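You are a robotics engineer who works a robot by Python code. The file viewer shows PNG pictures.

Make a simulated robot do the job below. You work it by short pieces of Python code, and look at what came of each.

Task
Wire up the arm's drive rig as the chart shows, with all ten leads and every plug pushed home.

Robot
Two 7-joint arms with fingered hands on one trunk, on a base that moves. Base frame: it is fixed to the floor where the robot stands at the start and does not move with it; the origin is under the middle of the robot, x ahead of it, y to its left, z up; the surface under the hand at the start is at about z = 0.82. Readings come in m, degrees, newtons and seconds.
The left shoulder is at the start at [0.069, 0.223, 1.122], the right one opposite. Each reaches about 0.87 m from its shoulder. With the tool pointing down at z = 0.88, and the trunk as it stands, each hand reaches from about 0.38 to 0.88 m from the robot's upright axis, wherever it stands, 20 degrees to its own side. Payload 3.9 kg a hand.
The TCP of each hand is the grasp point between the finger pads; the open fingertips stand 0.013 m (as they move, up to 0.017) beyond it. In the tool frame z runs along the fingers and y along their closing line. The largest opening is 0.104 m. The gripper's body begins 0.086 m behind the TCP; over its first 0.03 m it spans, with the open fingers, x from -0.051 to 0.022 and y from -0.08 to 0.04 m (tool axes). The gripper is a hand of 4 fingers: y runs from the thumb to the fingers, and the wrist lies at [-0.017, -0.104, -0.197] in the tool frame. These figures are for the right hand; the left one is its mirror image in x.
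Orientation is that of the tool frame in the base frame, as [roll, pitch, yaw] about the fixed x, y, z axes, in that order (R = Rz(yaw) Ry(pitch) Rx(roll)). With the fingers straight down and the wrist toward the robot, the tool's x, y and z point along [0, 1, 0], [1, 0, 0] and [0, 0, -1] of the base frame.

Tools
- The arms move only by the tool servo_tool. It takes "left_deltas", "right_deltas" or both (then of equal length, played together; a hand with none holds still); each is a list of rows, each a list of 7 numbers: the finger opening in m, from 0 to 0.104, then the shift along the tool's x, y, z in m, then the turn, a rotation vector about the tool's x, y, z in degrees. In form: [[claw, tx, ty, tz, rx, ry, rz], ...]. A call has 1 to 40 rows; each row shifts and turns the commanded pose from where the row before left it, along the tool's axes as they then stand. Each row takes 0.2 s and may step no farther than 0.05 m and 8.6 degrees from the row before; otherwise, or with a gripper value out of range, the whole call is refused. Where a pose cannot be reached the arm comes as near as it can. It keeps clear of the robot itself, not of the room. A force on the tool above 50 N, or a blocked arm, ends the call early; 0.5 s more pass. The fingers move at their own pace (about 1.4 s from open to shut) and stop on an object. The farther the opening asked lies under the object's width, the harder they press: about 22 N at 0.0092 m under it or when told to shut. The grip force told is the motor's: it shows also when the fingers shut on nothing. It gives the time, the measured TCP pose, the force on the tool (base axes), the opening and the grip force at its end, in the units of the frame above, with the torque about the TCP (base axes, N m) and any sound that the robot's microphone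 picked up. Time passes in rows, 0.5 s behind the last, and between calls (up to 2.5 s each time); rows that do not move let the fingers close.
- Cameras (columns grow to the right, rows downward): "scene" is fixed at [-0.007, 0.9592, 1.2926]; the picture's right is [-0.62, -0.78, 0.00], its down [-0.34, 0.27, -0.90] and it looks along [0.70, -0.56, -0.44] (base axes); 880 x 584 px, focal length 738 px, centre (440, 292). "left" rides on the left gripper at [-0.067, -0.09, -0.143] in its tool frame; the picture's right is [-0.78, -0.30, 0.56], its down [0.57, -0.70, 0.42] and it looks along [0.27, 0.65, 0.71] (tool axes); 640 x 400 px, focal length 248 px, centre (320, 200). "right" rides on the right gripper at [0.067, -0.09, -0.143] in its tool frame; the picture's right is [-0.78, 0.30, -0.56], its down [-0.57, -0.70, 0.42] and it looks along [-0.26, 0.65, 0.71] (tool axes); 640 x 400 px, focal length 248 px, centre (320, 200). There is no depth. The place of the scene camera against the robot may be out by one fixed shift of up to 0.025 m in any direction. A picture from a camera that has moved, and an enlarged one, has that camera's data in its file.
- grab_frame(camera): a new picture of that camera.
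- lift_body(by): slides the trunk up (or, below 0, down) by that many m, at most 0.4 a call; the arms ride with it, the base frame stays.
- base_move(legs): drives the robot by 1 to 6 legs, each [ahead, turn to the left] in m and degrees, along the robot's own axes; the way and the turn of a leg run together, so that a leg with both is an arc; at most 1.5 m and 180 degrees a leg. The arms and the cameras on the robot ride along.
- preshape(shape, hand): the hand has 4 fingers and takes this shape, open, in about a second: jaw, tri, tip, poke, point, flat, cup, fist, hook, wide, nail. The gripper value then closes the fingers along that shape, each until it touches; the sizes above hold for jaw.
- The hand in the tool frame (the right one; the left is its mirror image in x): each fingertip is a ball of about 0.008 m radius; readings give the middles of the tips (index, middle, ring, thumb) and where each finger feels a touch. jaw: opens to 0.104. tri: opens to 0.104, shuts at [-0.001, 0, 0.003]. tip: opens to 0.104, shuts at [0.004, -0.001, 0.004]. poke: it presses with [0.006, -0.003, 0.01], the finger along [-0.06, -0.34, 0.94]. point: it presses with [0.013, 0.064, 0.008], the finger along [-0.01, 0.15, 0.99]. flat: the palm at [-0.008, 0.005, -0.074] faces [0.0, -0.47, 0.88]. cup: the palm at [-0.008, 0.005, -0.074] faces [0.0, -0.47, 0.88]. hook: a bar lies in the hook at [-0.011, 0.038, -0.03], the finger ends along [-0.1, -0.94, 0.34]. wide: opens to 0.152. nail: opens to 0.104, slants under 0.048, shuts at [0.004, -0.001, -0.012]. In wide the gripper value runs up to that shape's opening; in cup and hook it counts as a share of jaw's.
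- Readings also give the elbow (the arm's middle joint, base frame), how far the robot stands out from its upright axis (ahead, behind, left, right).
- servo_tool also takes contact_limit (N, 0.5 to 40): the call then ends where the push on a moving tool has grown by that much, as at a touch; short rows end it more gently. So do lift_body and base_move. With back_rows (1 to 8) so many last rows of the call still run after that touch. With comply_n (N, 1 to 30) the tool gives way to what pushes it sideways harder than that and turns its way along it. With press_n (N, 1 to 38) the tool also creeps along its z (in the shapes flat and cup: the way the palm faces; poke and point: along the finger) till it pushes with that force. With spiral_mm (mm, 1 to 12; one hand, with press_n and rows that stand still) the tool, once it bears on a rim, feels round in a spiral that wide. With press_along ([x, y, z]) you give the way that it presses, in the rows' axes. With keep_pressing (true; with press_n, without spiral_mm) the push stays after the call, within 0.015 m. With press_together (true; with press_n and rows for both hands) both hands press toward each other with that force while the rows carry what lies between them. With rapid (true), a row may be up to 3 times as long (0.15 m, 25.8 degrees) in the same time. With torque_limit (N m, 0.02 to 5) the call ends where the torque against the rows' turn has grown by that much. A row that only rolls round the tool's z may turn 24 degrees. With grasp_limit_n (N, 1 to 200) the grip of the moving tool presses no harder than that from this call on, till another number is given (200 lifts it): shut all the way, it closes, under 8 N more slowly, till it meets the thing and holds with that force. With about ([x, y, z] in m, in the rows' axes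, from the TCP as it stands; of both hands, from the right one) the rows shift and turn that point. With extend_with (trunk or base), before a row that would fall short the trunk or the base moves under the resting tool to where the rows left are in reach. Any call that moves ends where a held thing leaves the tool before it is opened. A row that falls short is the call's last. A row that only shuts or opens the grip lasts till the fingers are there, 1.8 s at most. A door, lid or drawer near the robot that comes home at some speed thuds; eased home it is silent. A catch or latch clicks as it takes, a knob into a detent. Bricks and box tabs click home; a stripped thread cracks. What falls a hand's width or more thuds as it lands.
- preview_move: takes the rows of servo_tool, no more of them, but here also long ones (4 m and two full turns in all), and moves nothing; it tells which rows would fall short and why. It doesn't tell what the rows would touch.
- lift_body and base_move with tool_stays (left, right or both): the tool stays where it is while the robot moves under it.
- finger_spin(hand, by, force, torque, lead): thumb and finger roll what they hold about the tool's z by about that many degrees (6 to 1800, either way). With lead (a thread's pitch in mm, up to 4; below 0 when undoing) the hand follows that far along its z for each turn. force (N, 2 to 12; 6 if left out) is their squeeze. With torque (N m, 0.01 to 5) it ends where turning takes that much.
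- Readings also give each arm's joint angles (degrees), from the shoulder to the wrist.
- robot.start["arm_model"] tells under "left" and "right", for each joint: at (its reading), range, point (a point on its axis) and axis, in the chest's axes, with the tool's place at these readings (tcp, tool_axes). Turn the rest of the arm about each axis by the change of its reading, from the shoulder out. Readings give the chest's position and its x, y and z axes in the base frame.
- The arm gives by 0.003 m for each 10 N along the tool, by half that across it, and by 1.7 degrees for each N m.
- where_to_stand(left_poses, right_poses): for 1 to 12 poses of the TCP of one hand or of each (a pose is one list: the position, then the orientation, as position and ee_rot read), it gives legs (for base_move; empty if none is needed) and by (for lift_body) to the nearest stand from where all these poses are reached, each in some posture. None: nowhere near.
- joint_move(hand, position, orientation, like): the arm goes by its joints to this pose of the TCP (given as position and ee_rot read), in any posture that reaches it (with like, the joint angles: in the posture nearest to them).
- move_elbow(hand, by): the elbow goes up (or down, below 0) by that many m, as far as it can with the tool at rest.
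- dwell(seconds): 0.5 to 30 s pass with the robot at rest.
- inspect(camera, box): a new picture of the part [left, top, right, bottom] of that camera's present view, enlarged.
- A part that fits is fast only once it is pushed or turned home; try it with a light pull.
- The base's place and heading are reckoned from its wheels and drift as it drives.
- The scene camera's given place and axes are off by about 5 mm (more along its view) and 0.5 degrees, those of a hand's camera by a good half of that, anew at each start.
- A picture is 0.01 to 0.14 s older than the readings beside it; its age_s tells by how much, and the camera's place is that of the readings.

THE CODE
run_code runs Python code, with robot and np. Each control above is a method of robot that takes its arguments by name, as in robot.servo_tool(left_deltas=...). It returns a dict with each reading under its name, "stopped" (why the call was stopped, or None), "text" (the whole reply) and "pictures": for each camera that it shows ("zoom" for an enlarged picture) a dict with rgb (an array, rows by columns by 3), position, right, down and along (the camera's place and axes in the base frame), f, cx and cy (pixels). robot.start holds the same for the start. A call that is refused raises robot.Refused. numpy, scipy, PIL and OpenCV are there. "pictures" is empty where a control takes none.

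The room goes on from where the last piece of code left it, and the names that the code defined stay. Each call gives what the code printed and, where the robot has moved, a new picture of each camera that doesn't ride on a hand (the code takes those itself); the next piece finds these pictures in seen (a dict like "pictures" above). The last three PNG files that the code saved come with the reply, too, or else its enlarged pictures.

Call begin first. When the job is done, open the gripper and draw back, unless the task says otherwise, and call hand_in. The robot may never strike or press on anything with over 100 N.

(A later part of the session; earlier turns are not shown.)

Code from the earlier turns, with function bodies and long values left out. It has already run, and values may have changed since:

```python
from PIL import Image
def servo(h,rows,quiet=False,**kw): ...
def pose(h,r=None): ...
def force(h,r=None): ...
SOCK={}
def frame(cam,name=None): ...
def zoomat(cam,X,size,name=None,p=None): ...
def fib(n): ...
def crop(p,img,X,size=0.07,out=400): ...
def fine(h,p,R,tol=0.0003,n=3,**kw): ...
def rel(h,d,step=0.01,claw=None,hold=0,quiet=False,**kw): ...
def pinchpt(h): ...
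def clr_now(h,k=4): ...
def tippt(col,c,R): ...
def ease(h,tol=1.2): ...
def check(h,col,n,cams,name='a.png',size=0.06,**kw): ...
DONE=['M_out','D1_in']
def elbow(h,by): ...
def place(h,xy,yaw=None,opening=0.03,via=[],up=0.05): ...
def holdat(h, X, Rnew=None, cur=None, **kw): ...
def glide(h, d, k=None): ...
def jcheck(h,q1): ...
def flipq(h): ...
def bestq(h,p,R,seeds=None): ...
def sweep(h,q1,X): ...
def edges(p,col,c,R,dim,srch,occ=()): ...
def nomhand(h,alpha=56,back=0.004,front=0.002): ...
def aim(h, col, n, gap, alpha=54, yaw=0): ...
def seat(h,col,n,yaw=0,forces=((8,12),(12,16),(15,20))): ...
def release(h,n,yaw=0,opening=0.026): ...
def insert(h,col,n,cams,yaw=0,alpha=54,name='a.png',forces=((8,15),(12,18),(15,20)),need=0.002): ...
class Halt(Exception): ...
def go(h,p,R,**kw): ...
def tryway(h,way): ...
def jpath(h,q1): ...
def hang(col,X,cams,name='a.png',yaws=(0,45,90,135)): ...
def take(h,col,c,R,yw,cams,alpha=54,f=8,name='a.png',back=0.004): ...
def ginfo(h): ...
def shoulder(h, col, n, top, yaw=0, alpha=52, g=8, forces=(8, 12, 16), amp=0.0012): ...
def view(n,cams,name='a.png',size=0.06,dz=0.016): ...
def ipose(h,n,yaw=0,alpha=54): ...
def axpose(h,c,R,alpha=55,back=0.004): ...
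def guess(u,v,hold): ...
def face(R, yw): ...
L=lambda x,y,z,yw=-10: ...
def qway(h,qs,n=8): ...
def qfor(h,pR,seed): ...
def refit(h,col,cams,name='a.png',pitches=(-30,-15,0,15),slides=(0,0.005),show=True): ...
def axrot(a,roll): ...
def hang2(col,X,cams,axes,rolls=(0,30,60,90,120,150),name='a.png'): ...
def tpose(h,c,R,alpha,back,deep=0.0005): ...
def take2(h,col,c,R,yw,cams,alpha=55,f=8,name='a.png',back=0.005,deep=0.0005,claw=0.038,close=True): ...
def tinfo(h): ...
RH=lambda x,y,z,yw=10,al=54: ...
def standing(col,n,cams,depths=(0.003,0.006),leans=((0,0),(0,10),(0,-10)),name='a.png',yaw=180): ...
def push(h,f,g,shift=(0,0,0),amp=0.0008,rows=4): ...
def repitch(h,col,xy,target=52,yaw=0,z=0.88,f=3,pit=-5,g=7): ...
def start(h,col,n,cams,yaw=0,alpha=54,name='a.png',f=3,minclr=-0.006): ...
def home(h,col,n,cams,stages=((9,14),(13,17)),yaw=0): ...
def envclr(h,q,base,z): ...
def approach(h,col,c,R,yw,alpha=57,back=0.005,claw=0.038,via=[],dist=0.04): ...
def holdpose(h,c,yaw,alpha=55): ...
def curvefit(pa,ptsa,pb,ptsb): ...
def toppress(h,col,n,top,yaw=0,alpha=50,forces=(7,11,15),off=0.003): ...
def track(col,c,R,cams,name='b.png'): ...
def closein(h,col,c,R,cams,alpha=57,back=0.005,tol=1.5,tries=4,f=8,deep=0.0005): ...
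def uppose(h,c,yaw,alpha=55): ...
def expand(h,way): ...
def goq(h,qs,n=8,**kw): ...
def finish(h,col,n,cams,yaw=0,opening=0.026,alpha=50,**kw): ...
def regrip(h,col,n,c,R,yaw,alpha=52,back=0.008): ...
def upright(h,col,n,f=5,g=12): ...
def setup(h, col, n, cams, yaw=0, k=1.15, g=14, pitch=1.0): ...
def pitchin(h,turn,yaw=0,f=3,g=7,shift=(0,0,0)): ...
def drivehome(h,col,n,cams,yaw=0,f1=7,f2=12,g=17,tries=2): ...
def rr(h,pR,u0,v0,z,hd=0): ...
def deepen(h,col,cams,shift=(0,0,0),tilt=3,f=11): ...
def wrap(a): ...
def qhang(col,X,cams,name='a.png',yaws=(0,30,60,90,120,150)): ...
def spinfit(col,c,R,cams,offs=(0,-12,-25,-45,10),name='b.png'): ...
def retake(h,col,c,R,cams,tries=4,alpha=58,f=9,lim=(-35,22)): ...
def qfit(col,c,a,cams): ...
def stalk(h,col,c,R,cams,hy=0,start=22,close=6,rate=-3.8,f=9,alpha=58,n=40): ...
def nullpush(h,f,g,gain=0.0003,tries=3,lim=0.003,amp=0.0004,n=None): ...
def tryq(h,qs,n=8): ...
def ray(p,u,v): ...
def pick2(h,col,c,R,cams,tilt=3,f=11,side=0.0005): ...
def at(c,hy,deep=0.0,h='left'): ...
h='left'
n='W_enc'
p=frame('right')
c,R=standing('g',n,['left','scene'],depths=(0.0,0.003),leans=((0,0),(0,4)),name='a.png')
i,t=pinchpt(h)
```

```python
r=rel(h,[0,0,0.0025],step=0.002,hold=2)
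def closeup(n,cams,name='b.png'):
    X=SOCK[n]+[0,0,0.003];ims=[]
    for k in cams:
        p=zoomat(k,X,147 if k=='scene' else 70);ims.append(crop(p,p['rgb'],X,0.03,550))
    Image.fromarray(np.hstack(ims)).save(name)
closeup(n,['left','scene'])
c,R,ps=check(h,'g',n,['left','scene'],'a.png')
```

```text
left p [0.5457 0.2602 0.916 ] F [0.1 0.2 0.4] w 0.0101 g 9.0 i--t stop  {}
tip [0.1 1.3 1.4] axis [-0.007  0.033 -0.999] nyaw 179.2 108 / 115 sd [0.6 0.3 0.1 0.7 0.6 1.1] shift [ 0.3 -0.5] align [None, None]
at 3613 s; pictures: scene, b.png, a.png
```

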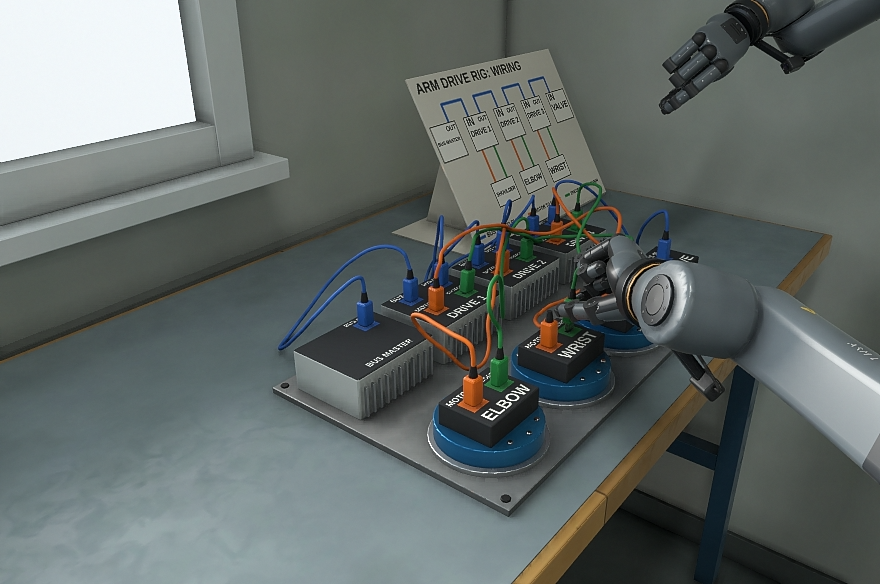

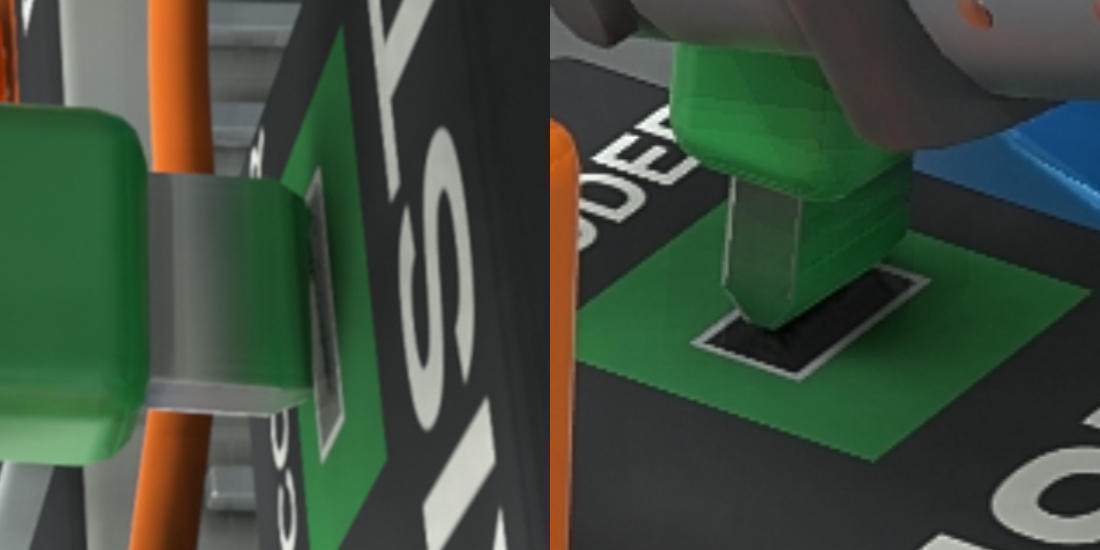

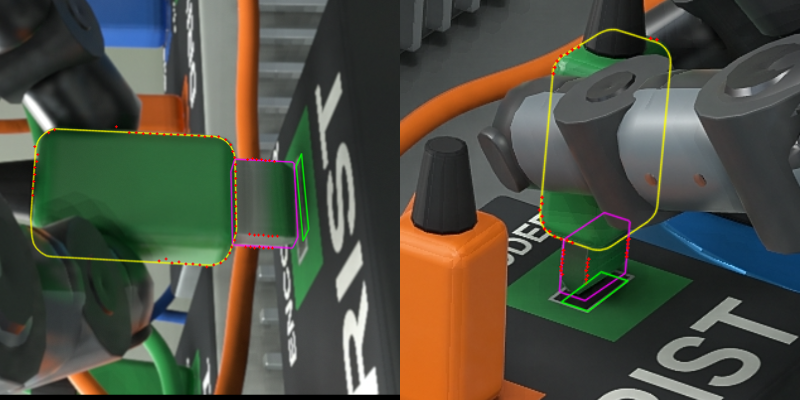

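```python
p0,R0=pose(h);print(fine(h,p0+[-0.0012,0.0015,0.0005],R0,tol=0.0004,n=3))
closeup(n,['left','scene'])
```

```text
(array([-0.2, -0.3,  0. ]), 0.14)
at 3613 s; pictures: scene, b.png
```

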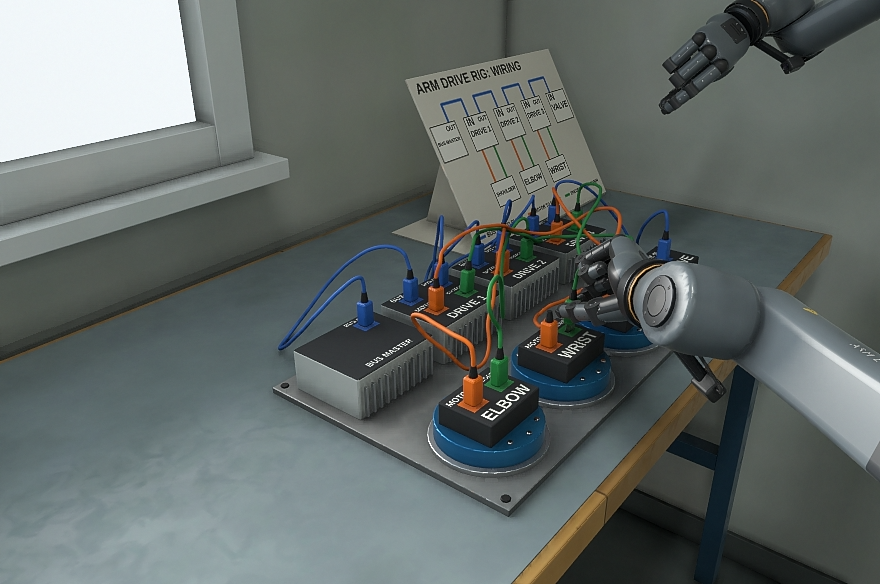

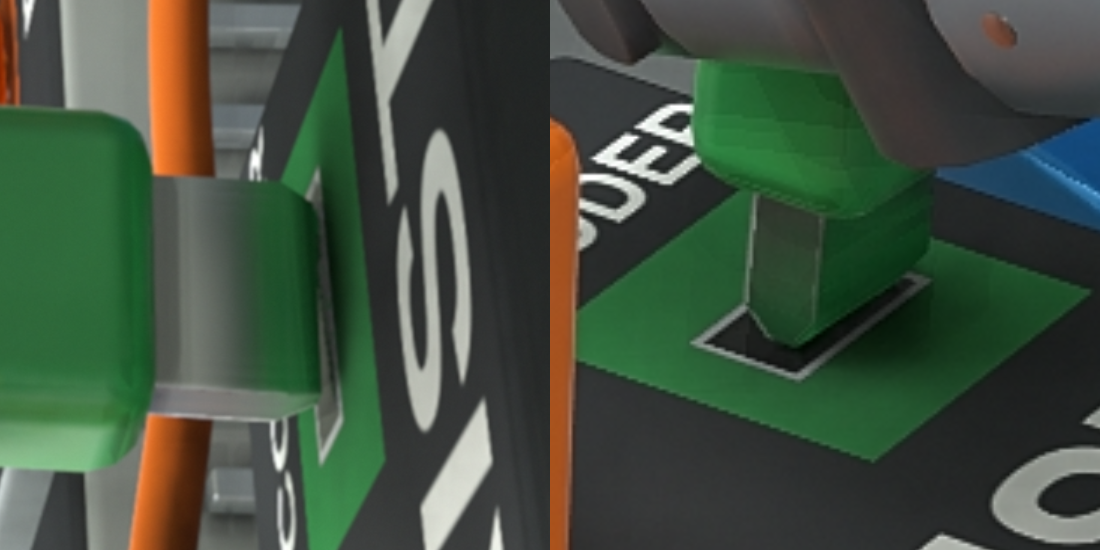

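```python
r=rel(h,[0.0011,0.0009,0.0],step=0.002,hold=2,quiet=True)
closeup(n,['left','scene'])
```

```text
at 3614 s; pictures: scene, b.png
```

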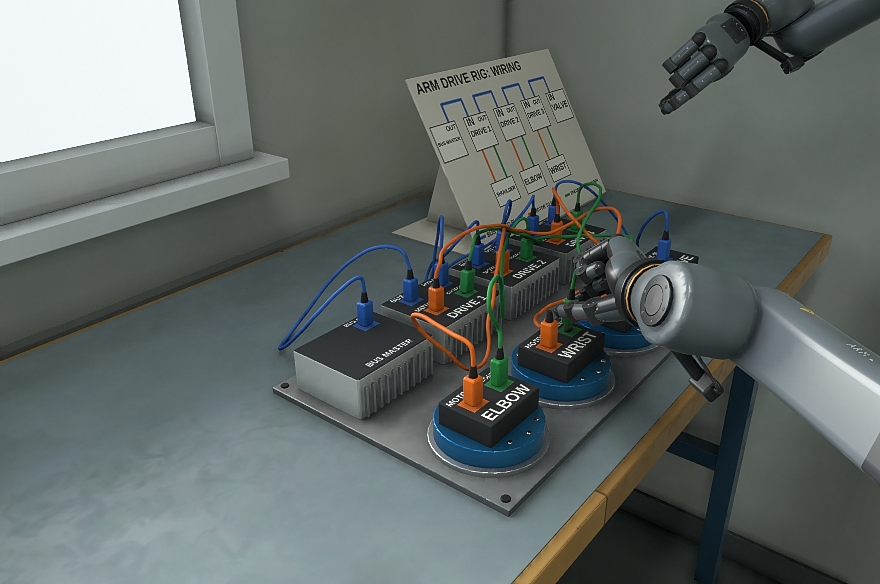

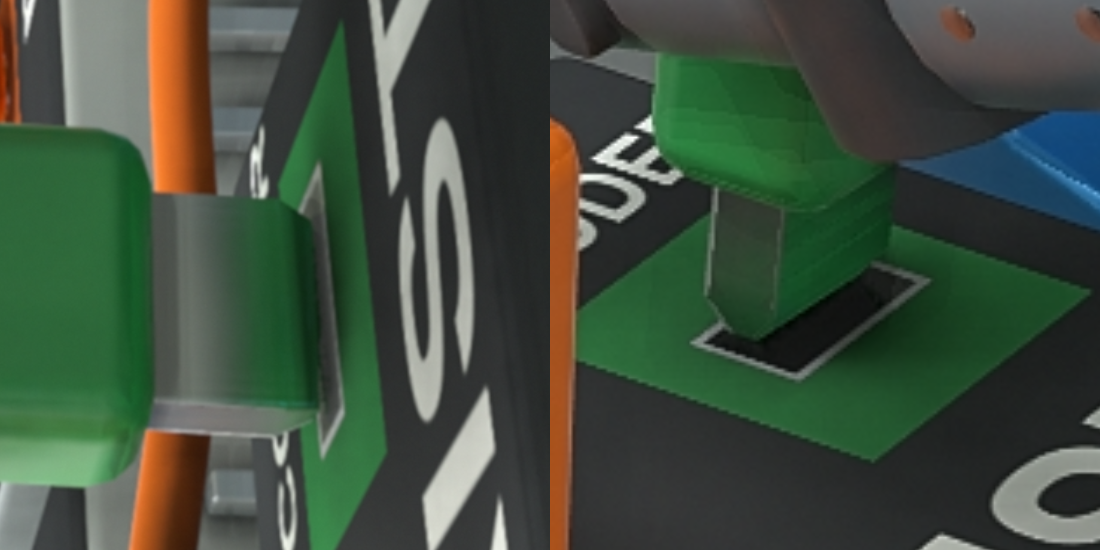

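```python
import inspect as _insp
print(pose('left'),force('left'))
closeup('W_enc',['left','scene'])
```

```text
(array([0.5464, 0.2627, 0.9154]), array([[ 0.5394,  0.1584,  0.827 ],
       [ 0.3496, -0.9356, -0.0489],
       [ 0.766 ,  0.3155, -0.56  ]])) [0.0717 0.157  0.1   ]
at 3614 s; pictures: b.png
```

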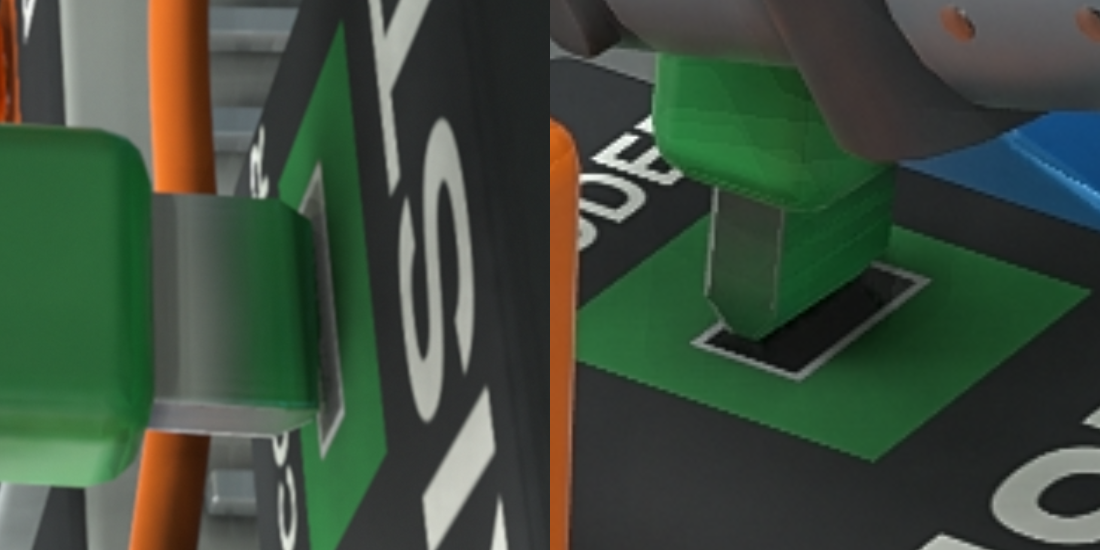

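```python
h='left';n='W_enc'
rel(h,[-0.0005,0,0],step=0.001,quiet=True)
r=rel(h,[0,0,-0.006],step=0.001,contact_limit=3)
print(pose(h)[0],force(h))
closeup(n,['left','scene'])
```

```text
left p [0.5455 0.2617 0.9134] F [-0.6  0.2  1.5] w 0.0101 g 9.4 i--t stop stopped in row 6 (left hand): the force on the tool changed by as much as was asked; the commanded pose now li {}
[0.5455 0.2617 0.9134] [-0.5808  0.1507  1.5   ]
at 3616 s; pictures: scene, b.png
```

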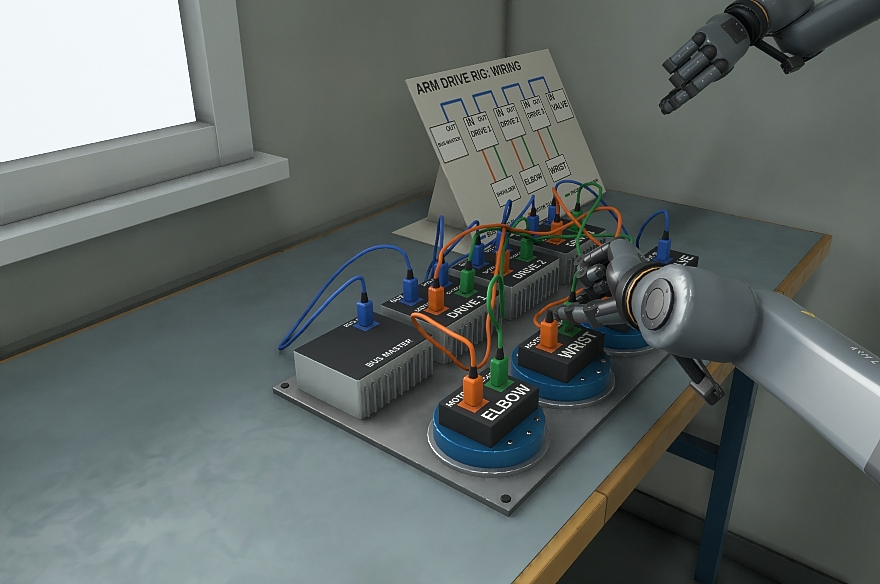

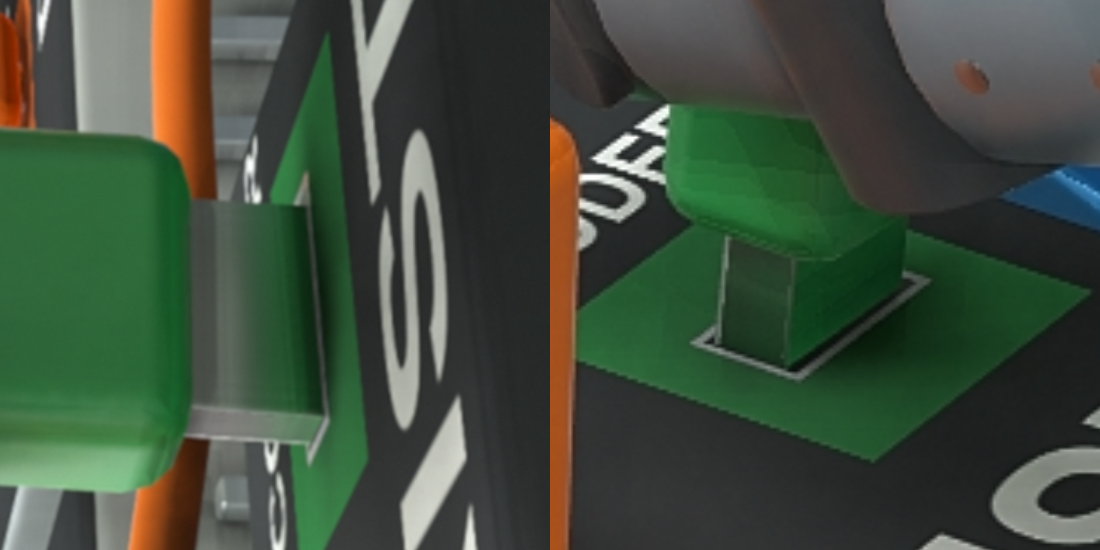

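```python
r=push(h,5,12,(0,0,0),amp=0.0006)
print(r.get('heard'),force(h))
closeup(n,['left','scene'])
```

```text
left p [0.5461 0.2619 0.9114] F [-0.2 -1.4  4.8] w 0.0089 g 11.6 i--t stop  {}
moved mm [ 0.6  0.3 -2. ]
None [-0.1674 -1.3616  4.84  ]
at 3620 s; pictures: scene, b.png
```

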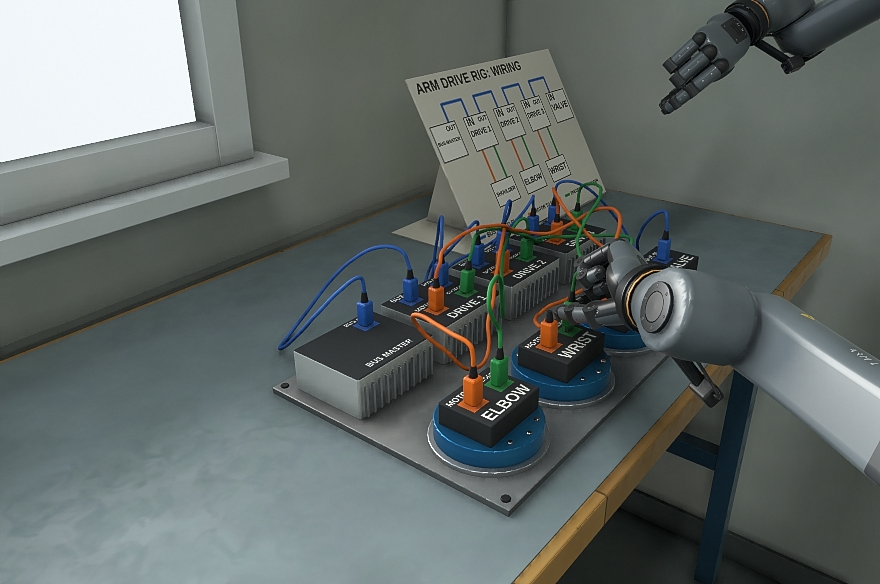

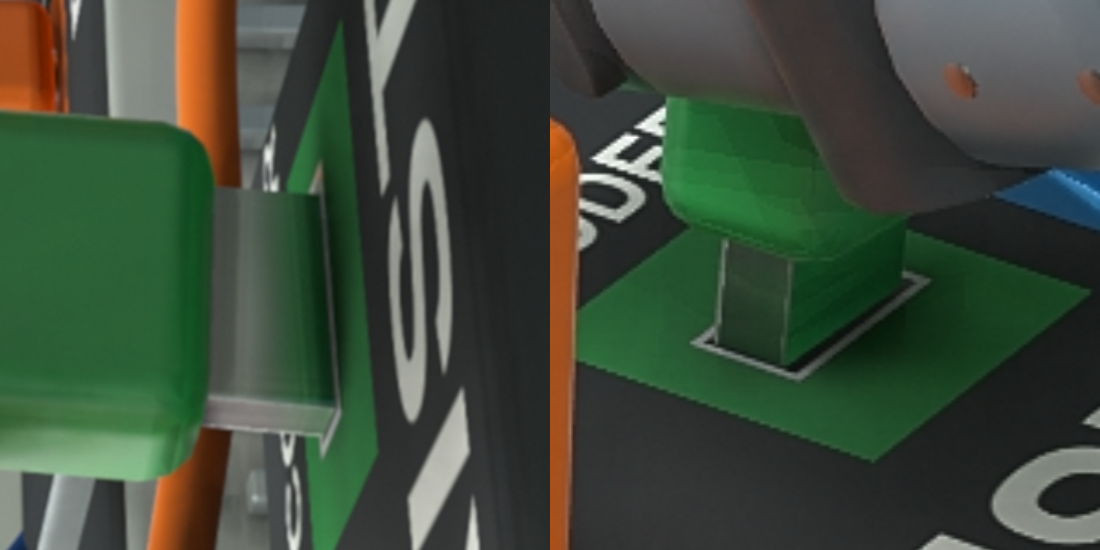

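```python
c,R=standing('g',n,['left','scene'],depths=(0.0015,0.003),leans=((0,0),(0,4),(-4,0)),yaw=180)
clr_now(h,2)
X=SOCK[n]+[0,0,0.002];ims=[]
for k in ['left','scene','right']:
    p=zoomat(k,X,147 if k=='scene' else 60);ims.append(crop(p,p['rgb'],X,0.022,550))
Image.fromarray(np.hstack(ims)).save('b.png')
```

```text
[94, 91, 89, 94, 91, 77]
tip [-1.   2.9 -2. ] axis [-0.038  0.078 -0.996] nyaw 179.2 102 / 110
[(np.float64(0.023), 'thumb', 'plugs'), (np.float64(0.049), 'palm', 'plugs')]
at 3620 s; pictures: a.png, b.png
```

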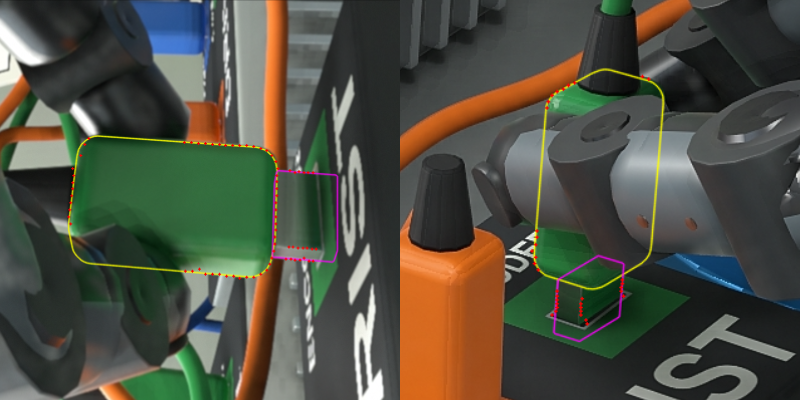

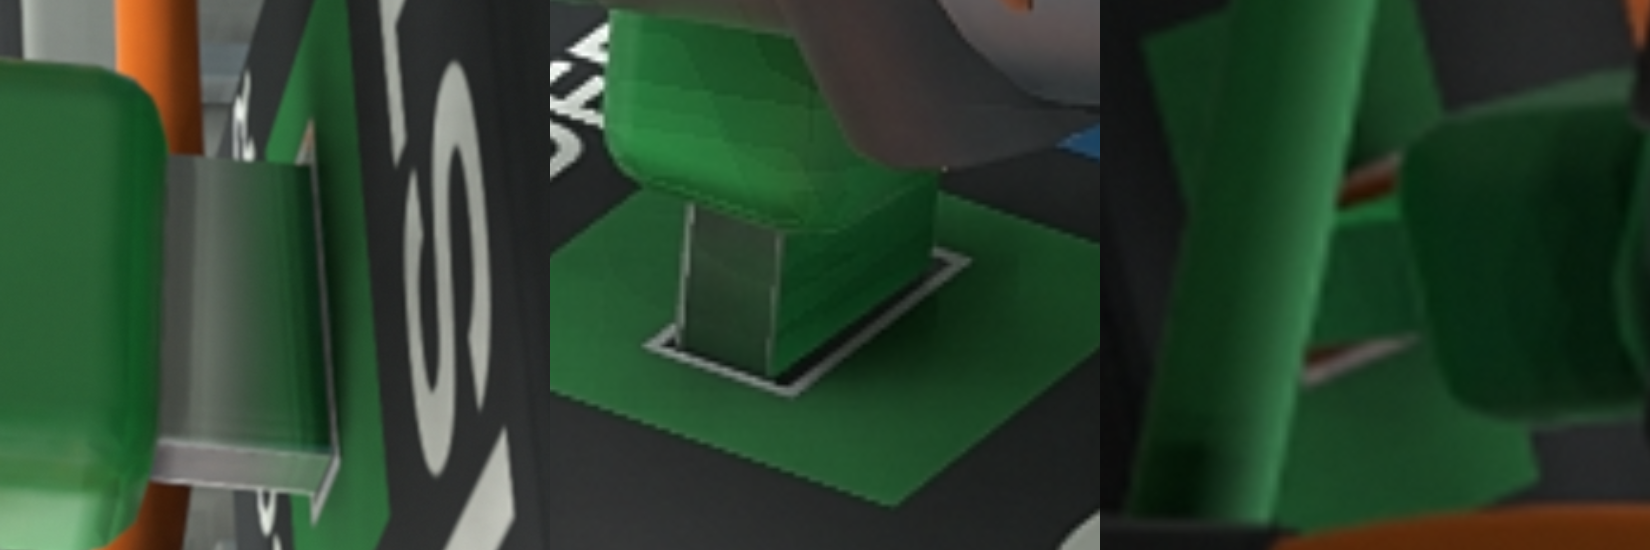

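```python
print(nullpush(h,7,14,gain=0.0004,tries=2,amp=0.0009,n=n))
c,R=standing('g',n,['left','scene'],depths=(0.002,0.005,0.008),leans=((0,0),),yaw=180)
closeup(n,['left','scene'])
```

```text
left p [0.5435 0.26   0.9092] F [ 0.1 -2.2  6.3] w 0.0068 g 14.3 i--t stop  {}
moved mm [-2.6 -1.9 -2.2]
index [ -0.7 -15.7  23.8] thumb [ 1.1 11.9 28. ]
left p [0.5454 0.2589 0.908 ] F [-0.4 -2.5  7.2] w 0.0068 g 14.5 i--t stop  {}
moved mm [ 1.9 -1.1 -1.2]
index [  1.1 -16.8  22.6] thumb [ 2.9 11.1 27.2]
None
[92, 34, 42]
tip [-0.6  2.4 -2. ] axis [-0.034  0.181 -0.983] nyaw 179.3 102 / 112
at 3627 s; pictures: scene, a.png, b.png
```

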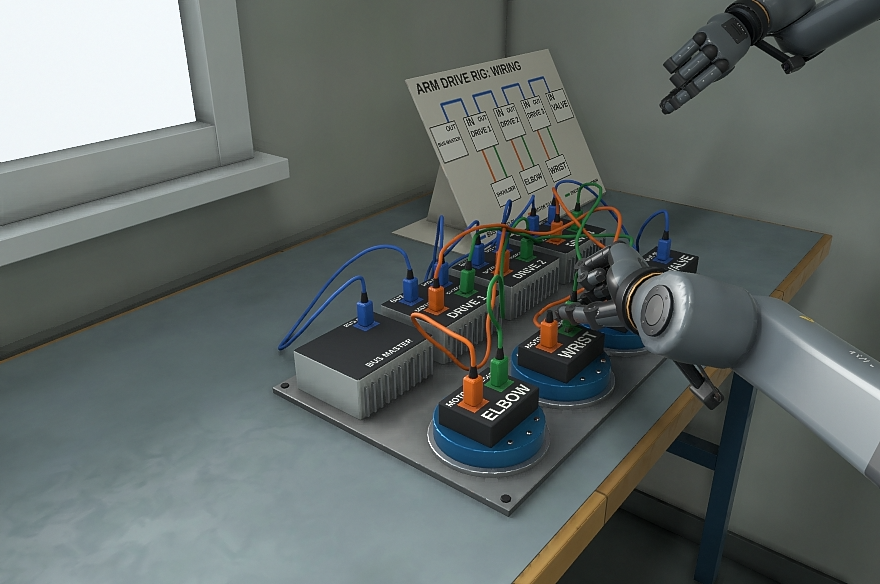

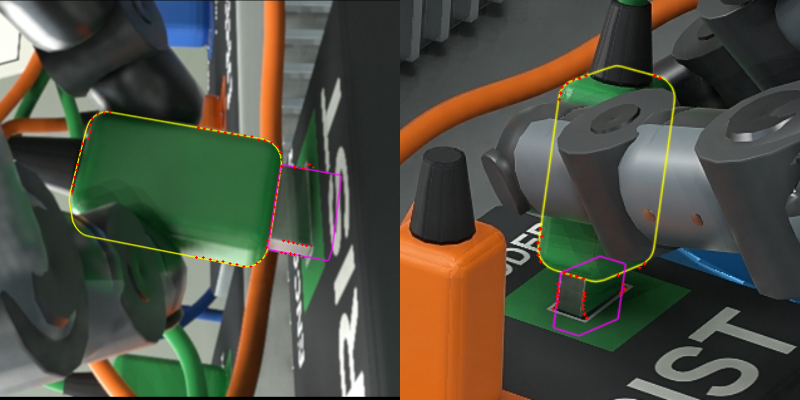

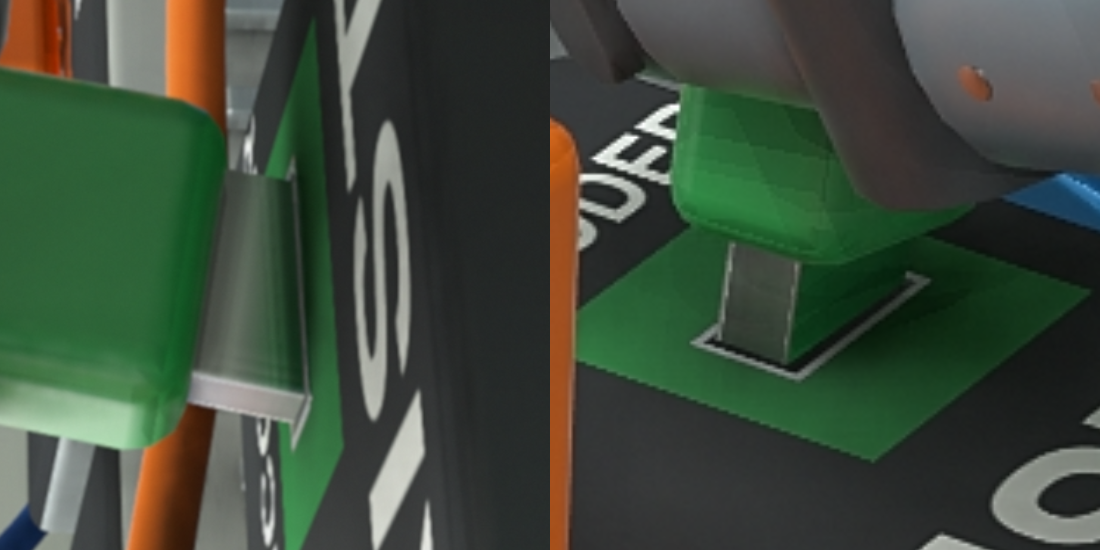

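```python
c,R=setup(h,'g',n,['left','scene'],yaw=0,k=1.15,g=14)
i,t=pinchpt(h);print('index',((i-SOCK[n])*1000).round(1),'thumb',((t-SOCK[n])*1000).round(1),force(h))
closeup(n,['left','scene'],name='c.png')
```

```text
eased F [-0.5 -2.   2.3] [0.546  0.2596 0.9095]
[99, 95, 37, 38]
tip [-0.8  2.8 -2.7] axis [-0.038  0.165 -0.986] nyaw 179.4 104 / 109
turn [-10.9  -2.5  -0. ]
left p [0.5442 0.2668 0.9086] F [-0.2 -1.8  3.8] w 0.0067 g 13.2 i--t stop  {}
[70, 18]
tip [-0.3  1.5 -2.3] axis [ 0.021 -0.027 -0.999] nyaw 179.7 80 / 90
[(np.float64(0.016), 'thumb', 'motors'), (np.float64(0.044), 'palm', 'plugs')]
index [ 0.1 -9.8 26.1] thumb [ 2.1 18.2 25.3] [-0.1929 -1.7786  3.78  ]
at 3630 s; pictures: scene, b.png, c.png
```

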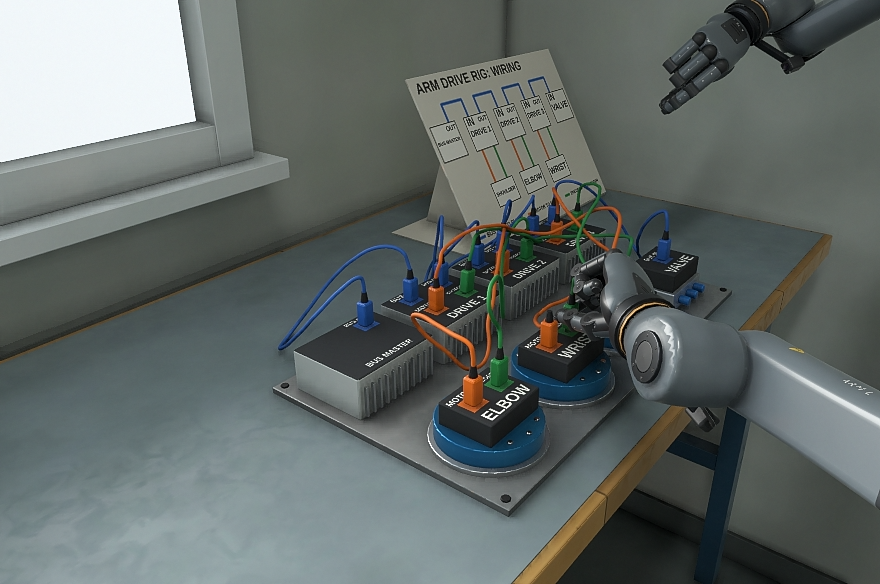

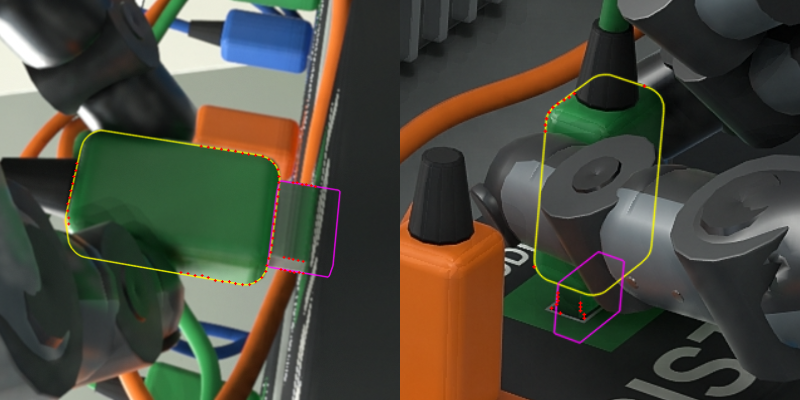

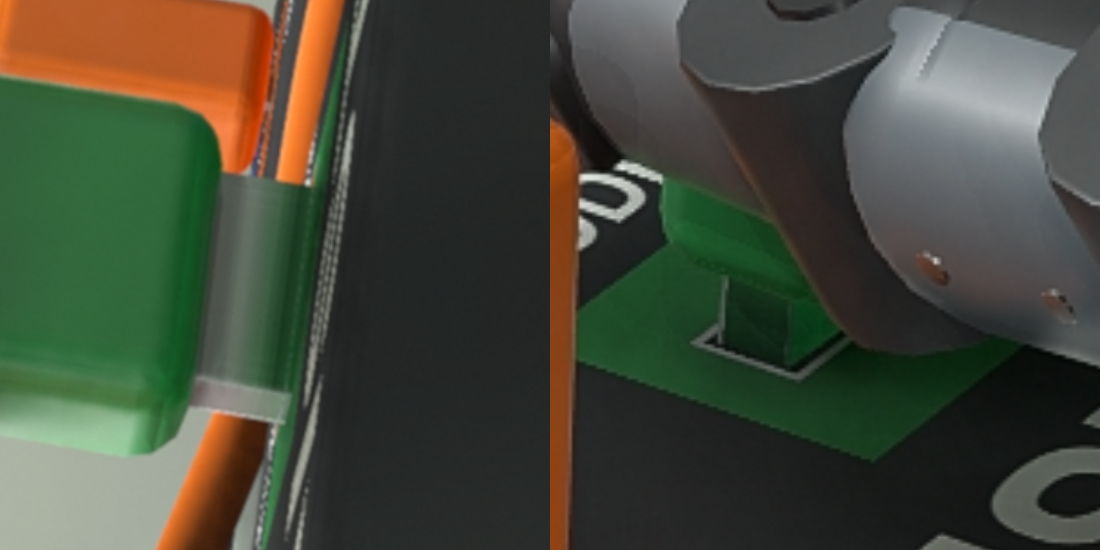

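```python
r=push(h,11,16,(0,0,0),amp=0.0005)
print(r.get('heard'))
i,t=pinchpt(h);print('index',((i-SOCK[n])*1000).round(1),'thumb',((t-SOCK[n])*1000).round(1),force(h))
c,R=standing('g',n,['left','scene'],depths=(0.003,0.006,0.009),leans=((0,0),),yaw=180)
clr_now(h,2)
closeup(n,['left','scene'])
```

```text
left p [0.5434 0.2647 0.9056] F [-0.8 -2.  10.7] w 0.0055 g 16.2 i--t stop  {}
moved mm [-0.8 -2.1 -3. ]
None
index [ -0.6 -11.9  24.4] thumb [ 1.6 16.2 23.2] [-0.8039 -2.0229 10.68  ]
[18, 35, 16]
tip [ 0.6 -0.4 -5.6] axis [ 0.023  0.011 -1.   ] nyaw 178.7 42 / 49
[(np.float64(0.012), 'thumb', 'motors'), (np.float64(0.041), 'palm', 'motors')]
at 3633 s; pictures: scene, a.png, b.png
```

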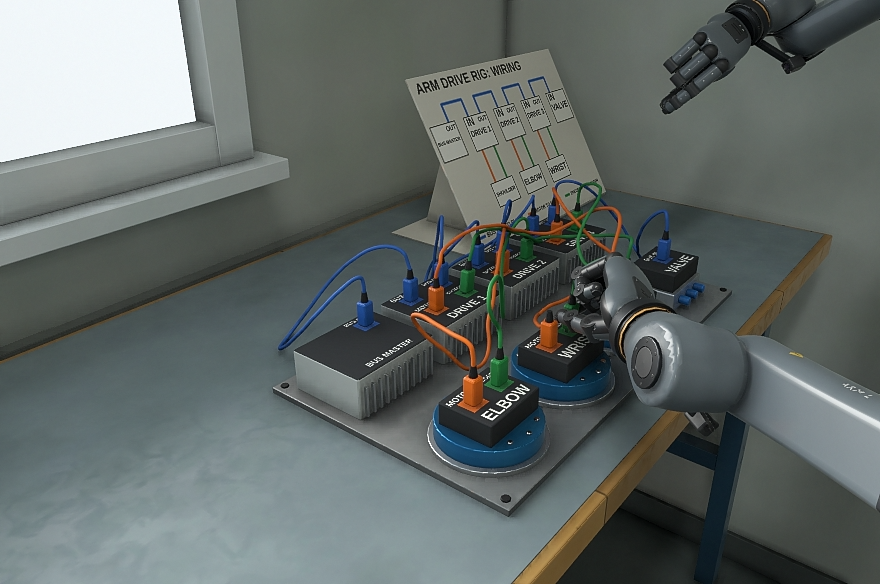

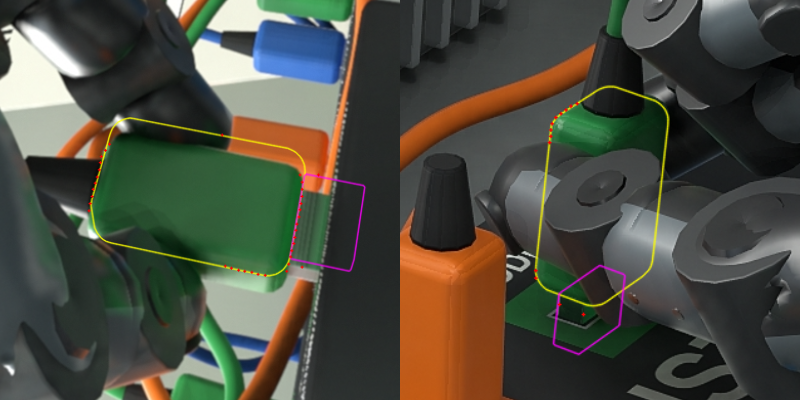

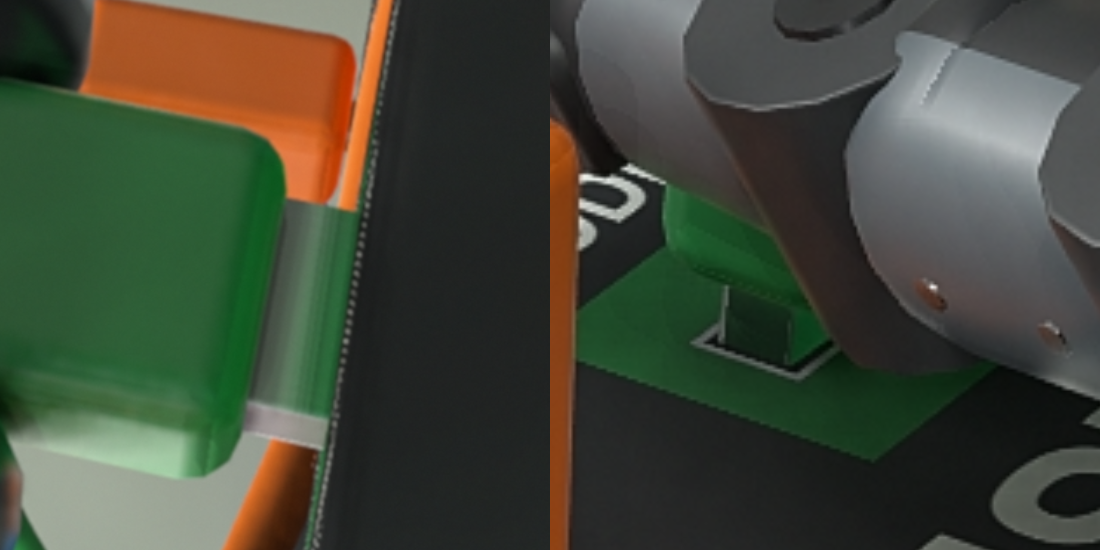

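```python
r=push(h,13,18,(0,0.0015,0),amp=0.0006)
print(r.get('heard'))
i,t=pinchpt(h);print('index',((i-SOCK[n])*1000).round(1),'thumb',((t-SOCK[n])*1000).round(1),force(h))
clr_now(h,2)
closeup(n,['left','scene'])
```

```text
left p [0.5435 0.2672 0.9005] F [ 0.1 -2.7 12.9] w 0.0055 g 17.7 i--t stop  {'heard': 'snap'}
moved mm [ 0.1  2.4 -5.1]
snap
index [-0.5 -9.4 19.3] thumb [ 1.7 18.6 18.1] [ 0.0801 -2.7172 12.92  ]
[(np.float64(0.008), 'thumb', 'motors'), (np.float64(0.037), 'palm', 'motors')]
at 3637 s; pictures: scene, b.png
```

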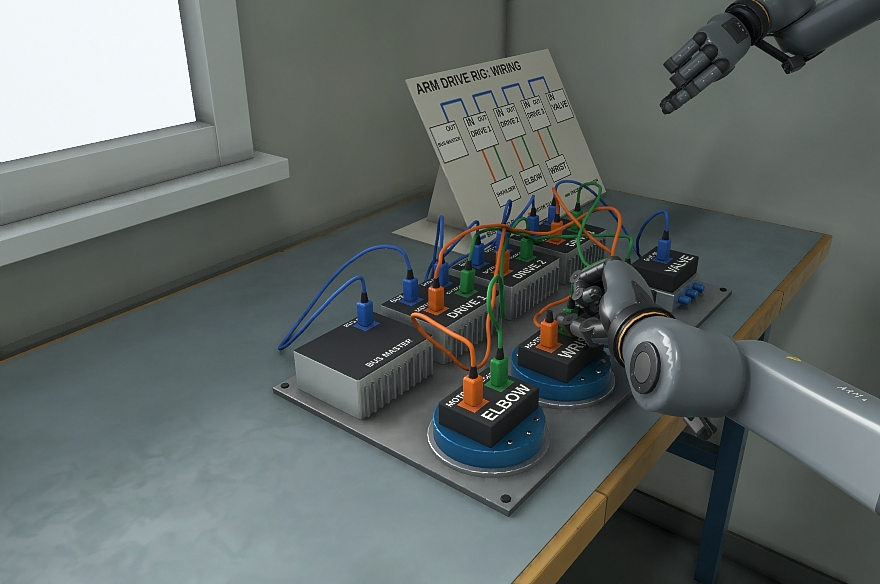

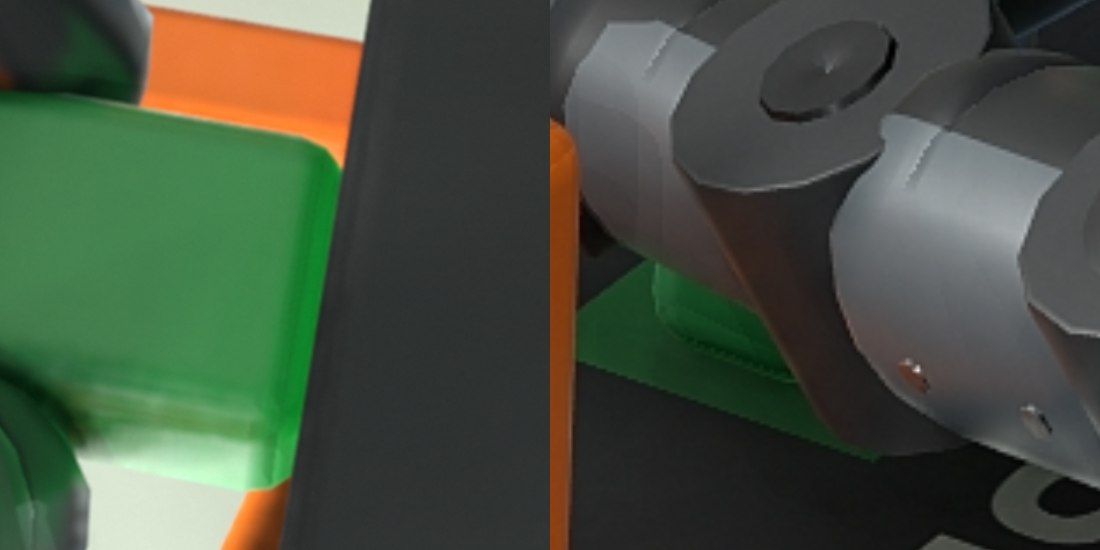

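```python
ease(h)
servo(h,[[0.026,0,0,0,0,0,0]]*2)
r=rel(h,[-0.02,0,0.012],step=0.006,contact_limit=4)
view(n,['left','scene','right'],size=0.14,dz=0.04)
```

```text
eased F [ 1.  -4.6  1. ] [0.5433 0.2664 0.9035]
left p [0.5441 0.2675 0.9028] F [ 0.2 -1.   0.1] w 0.0279 g 0.1  stop  {}
left p [0.5237 0.2694 0.9133] F [-0.3  0.5  0.3] w 0.0278 g 0.0  stop  {}
at 3643 s; pictures: scene, a.png
```

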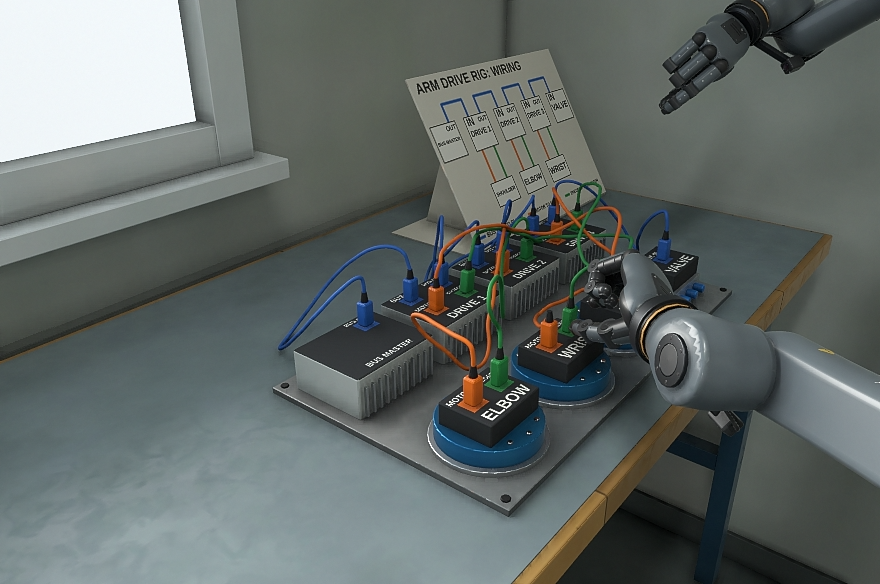

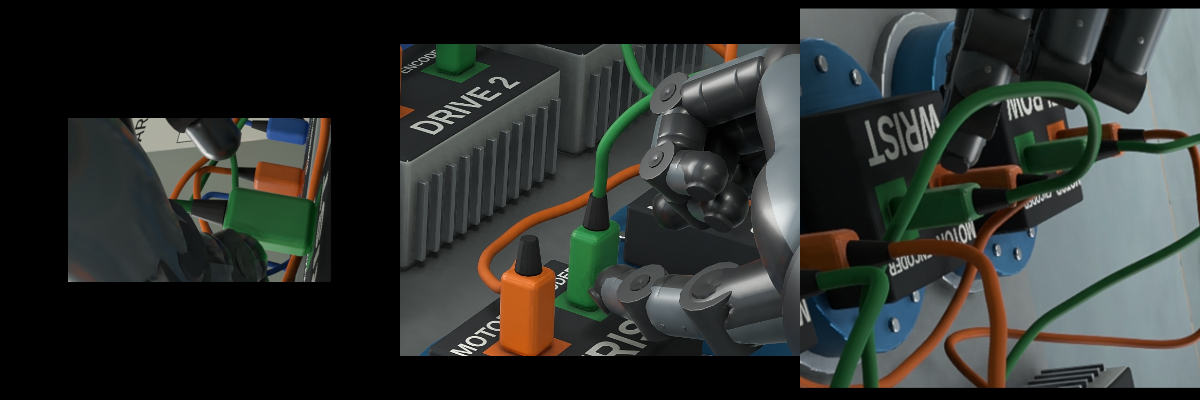

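```python
r=rel(h,[-0.035,0,0.02],step=0.008,contact_limit=4)
r=rel(h,[-0.02,0,0.05],step=0.012,contact_limit=4)
if n not in DONE: DONE.append(n)
print(len(DONE),DONE)
view(n,['left','scene','right'],size=0.12,dz=0.03)
```

```text
left p [0.4895 0.2695 0.9339] F [-0.  -0.1  0.6] w 0.0278 g 0.0  stop  {}
left p [0.4691 0.2688 0.9857] F [-0.  -0.5  0.5] w 0.0278 g 0.0  stop  {}
20 ['M_out', 'D1_in', 'D1_out', 'D2_in', 'D3_in', 'D2_out', 'D2_mot', 'E_mot', 'E_enc', 'D2_enc', 'D1_enc', 'S_enc', 'D1_mot', 'S_mot', 'D3_mot', 'W_mot', 'D3_out', 'V_in', 'D3_enc', 'W_enc']
at 3648 s; pictures: scene, a.png
```

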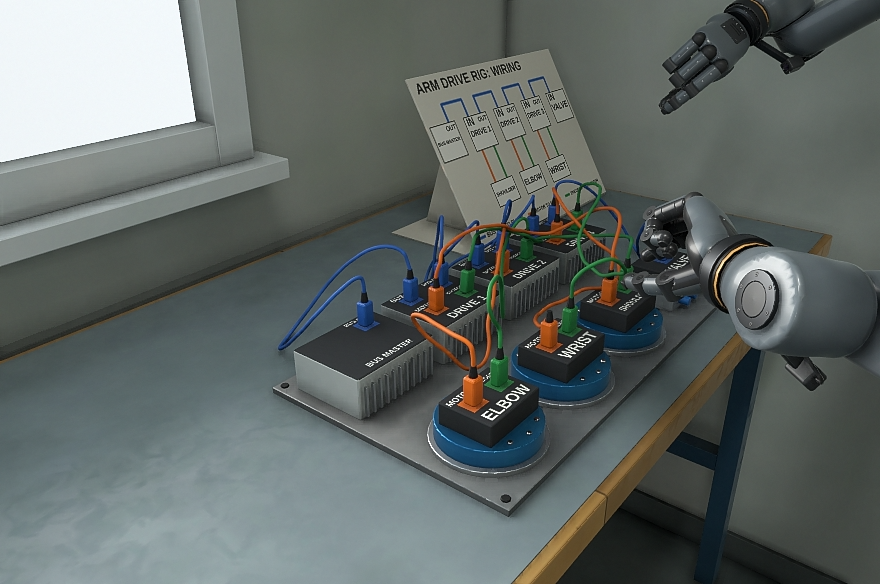

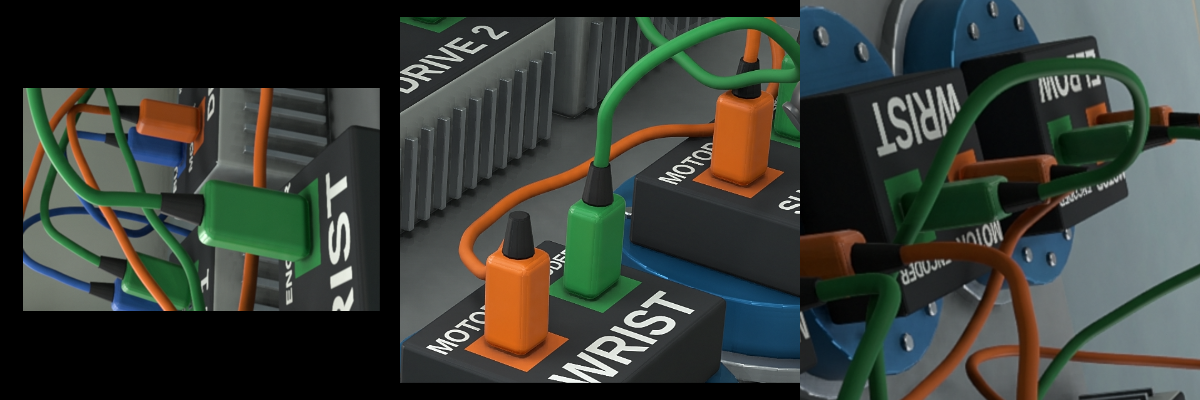

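```python
r=robot.inspect(camera='scene',box=[395,35,625,255]);Image.fromarray(r['pictures']['zoom']['rgb']).save('a.png')
r=robot.inspect(camera='scene',box=[400,165,720,375]);Image.fromarray(r['pictures']['zoom']['rgb']).save('b.png')
r=robot.inspect(camera='scene',box=[270,200,590,440]);Image.fromarray(r['pictures']['zoom']['rgb']).save('c.png')
print({k:v.round(4) for k,v in SOCK.items()})
```

```text
{'D1_in': array([0.7375, 0.313 , 0.88  ]), 'D1_out': array([0.7375, 0.253 , 0.88  ]), 'D1_mot': array([0.6975, 0.313 , 0.88  ]), 'D1_enc': array([0.6975, 0.253 , 0.88  ]), 'D2_in': array([0.7375, 0.173 , 0.88  ]), 'D2_out': array([0.7375, 0.113 , 0.88  ]), 'D2_mot': array([0.6975, 0.173 , 0.88  ]), 'D2_enc': array([0.6975, 0.113 , 0.88  ]), 'D3_in': array([0.7375, 0.033 , 0.88  ]), 'D3_out': array([ 0.7375, -0.027 ,  0.88  ]), 'D3_mot': array([0.6975, 0.033 , 0.88  ]), 'D3_enc': array([ 0.6975, -0.027 ,  0.88  ]), 'M_out': array([0.7375, 0.393 , 0.88  ]), 'E_mot': array([0.5453, 0.445 , 0.88  ]), 'E_enc': array([0.5453, 0.401 , 0.88  ]), 'W_mot': array([0.5453, 0.305 , 0.88  ]), 'W_enc': array([0.5453, 0.261 , 0.88  ]), 'S_mot': array([0.5453, 0.165 , 0.88  ]), 'S_enc': array([0.5453, 0.121 , 0.88  ]), 'V_in': array([0.5453, 0.003 , 0.88  ])}
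at 3648 s; pictures: a.png, b.png, c.png
```

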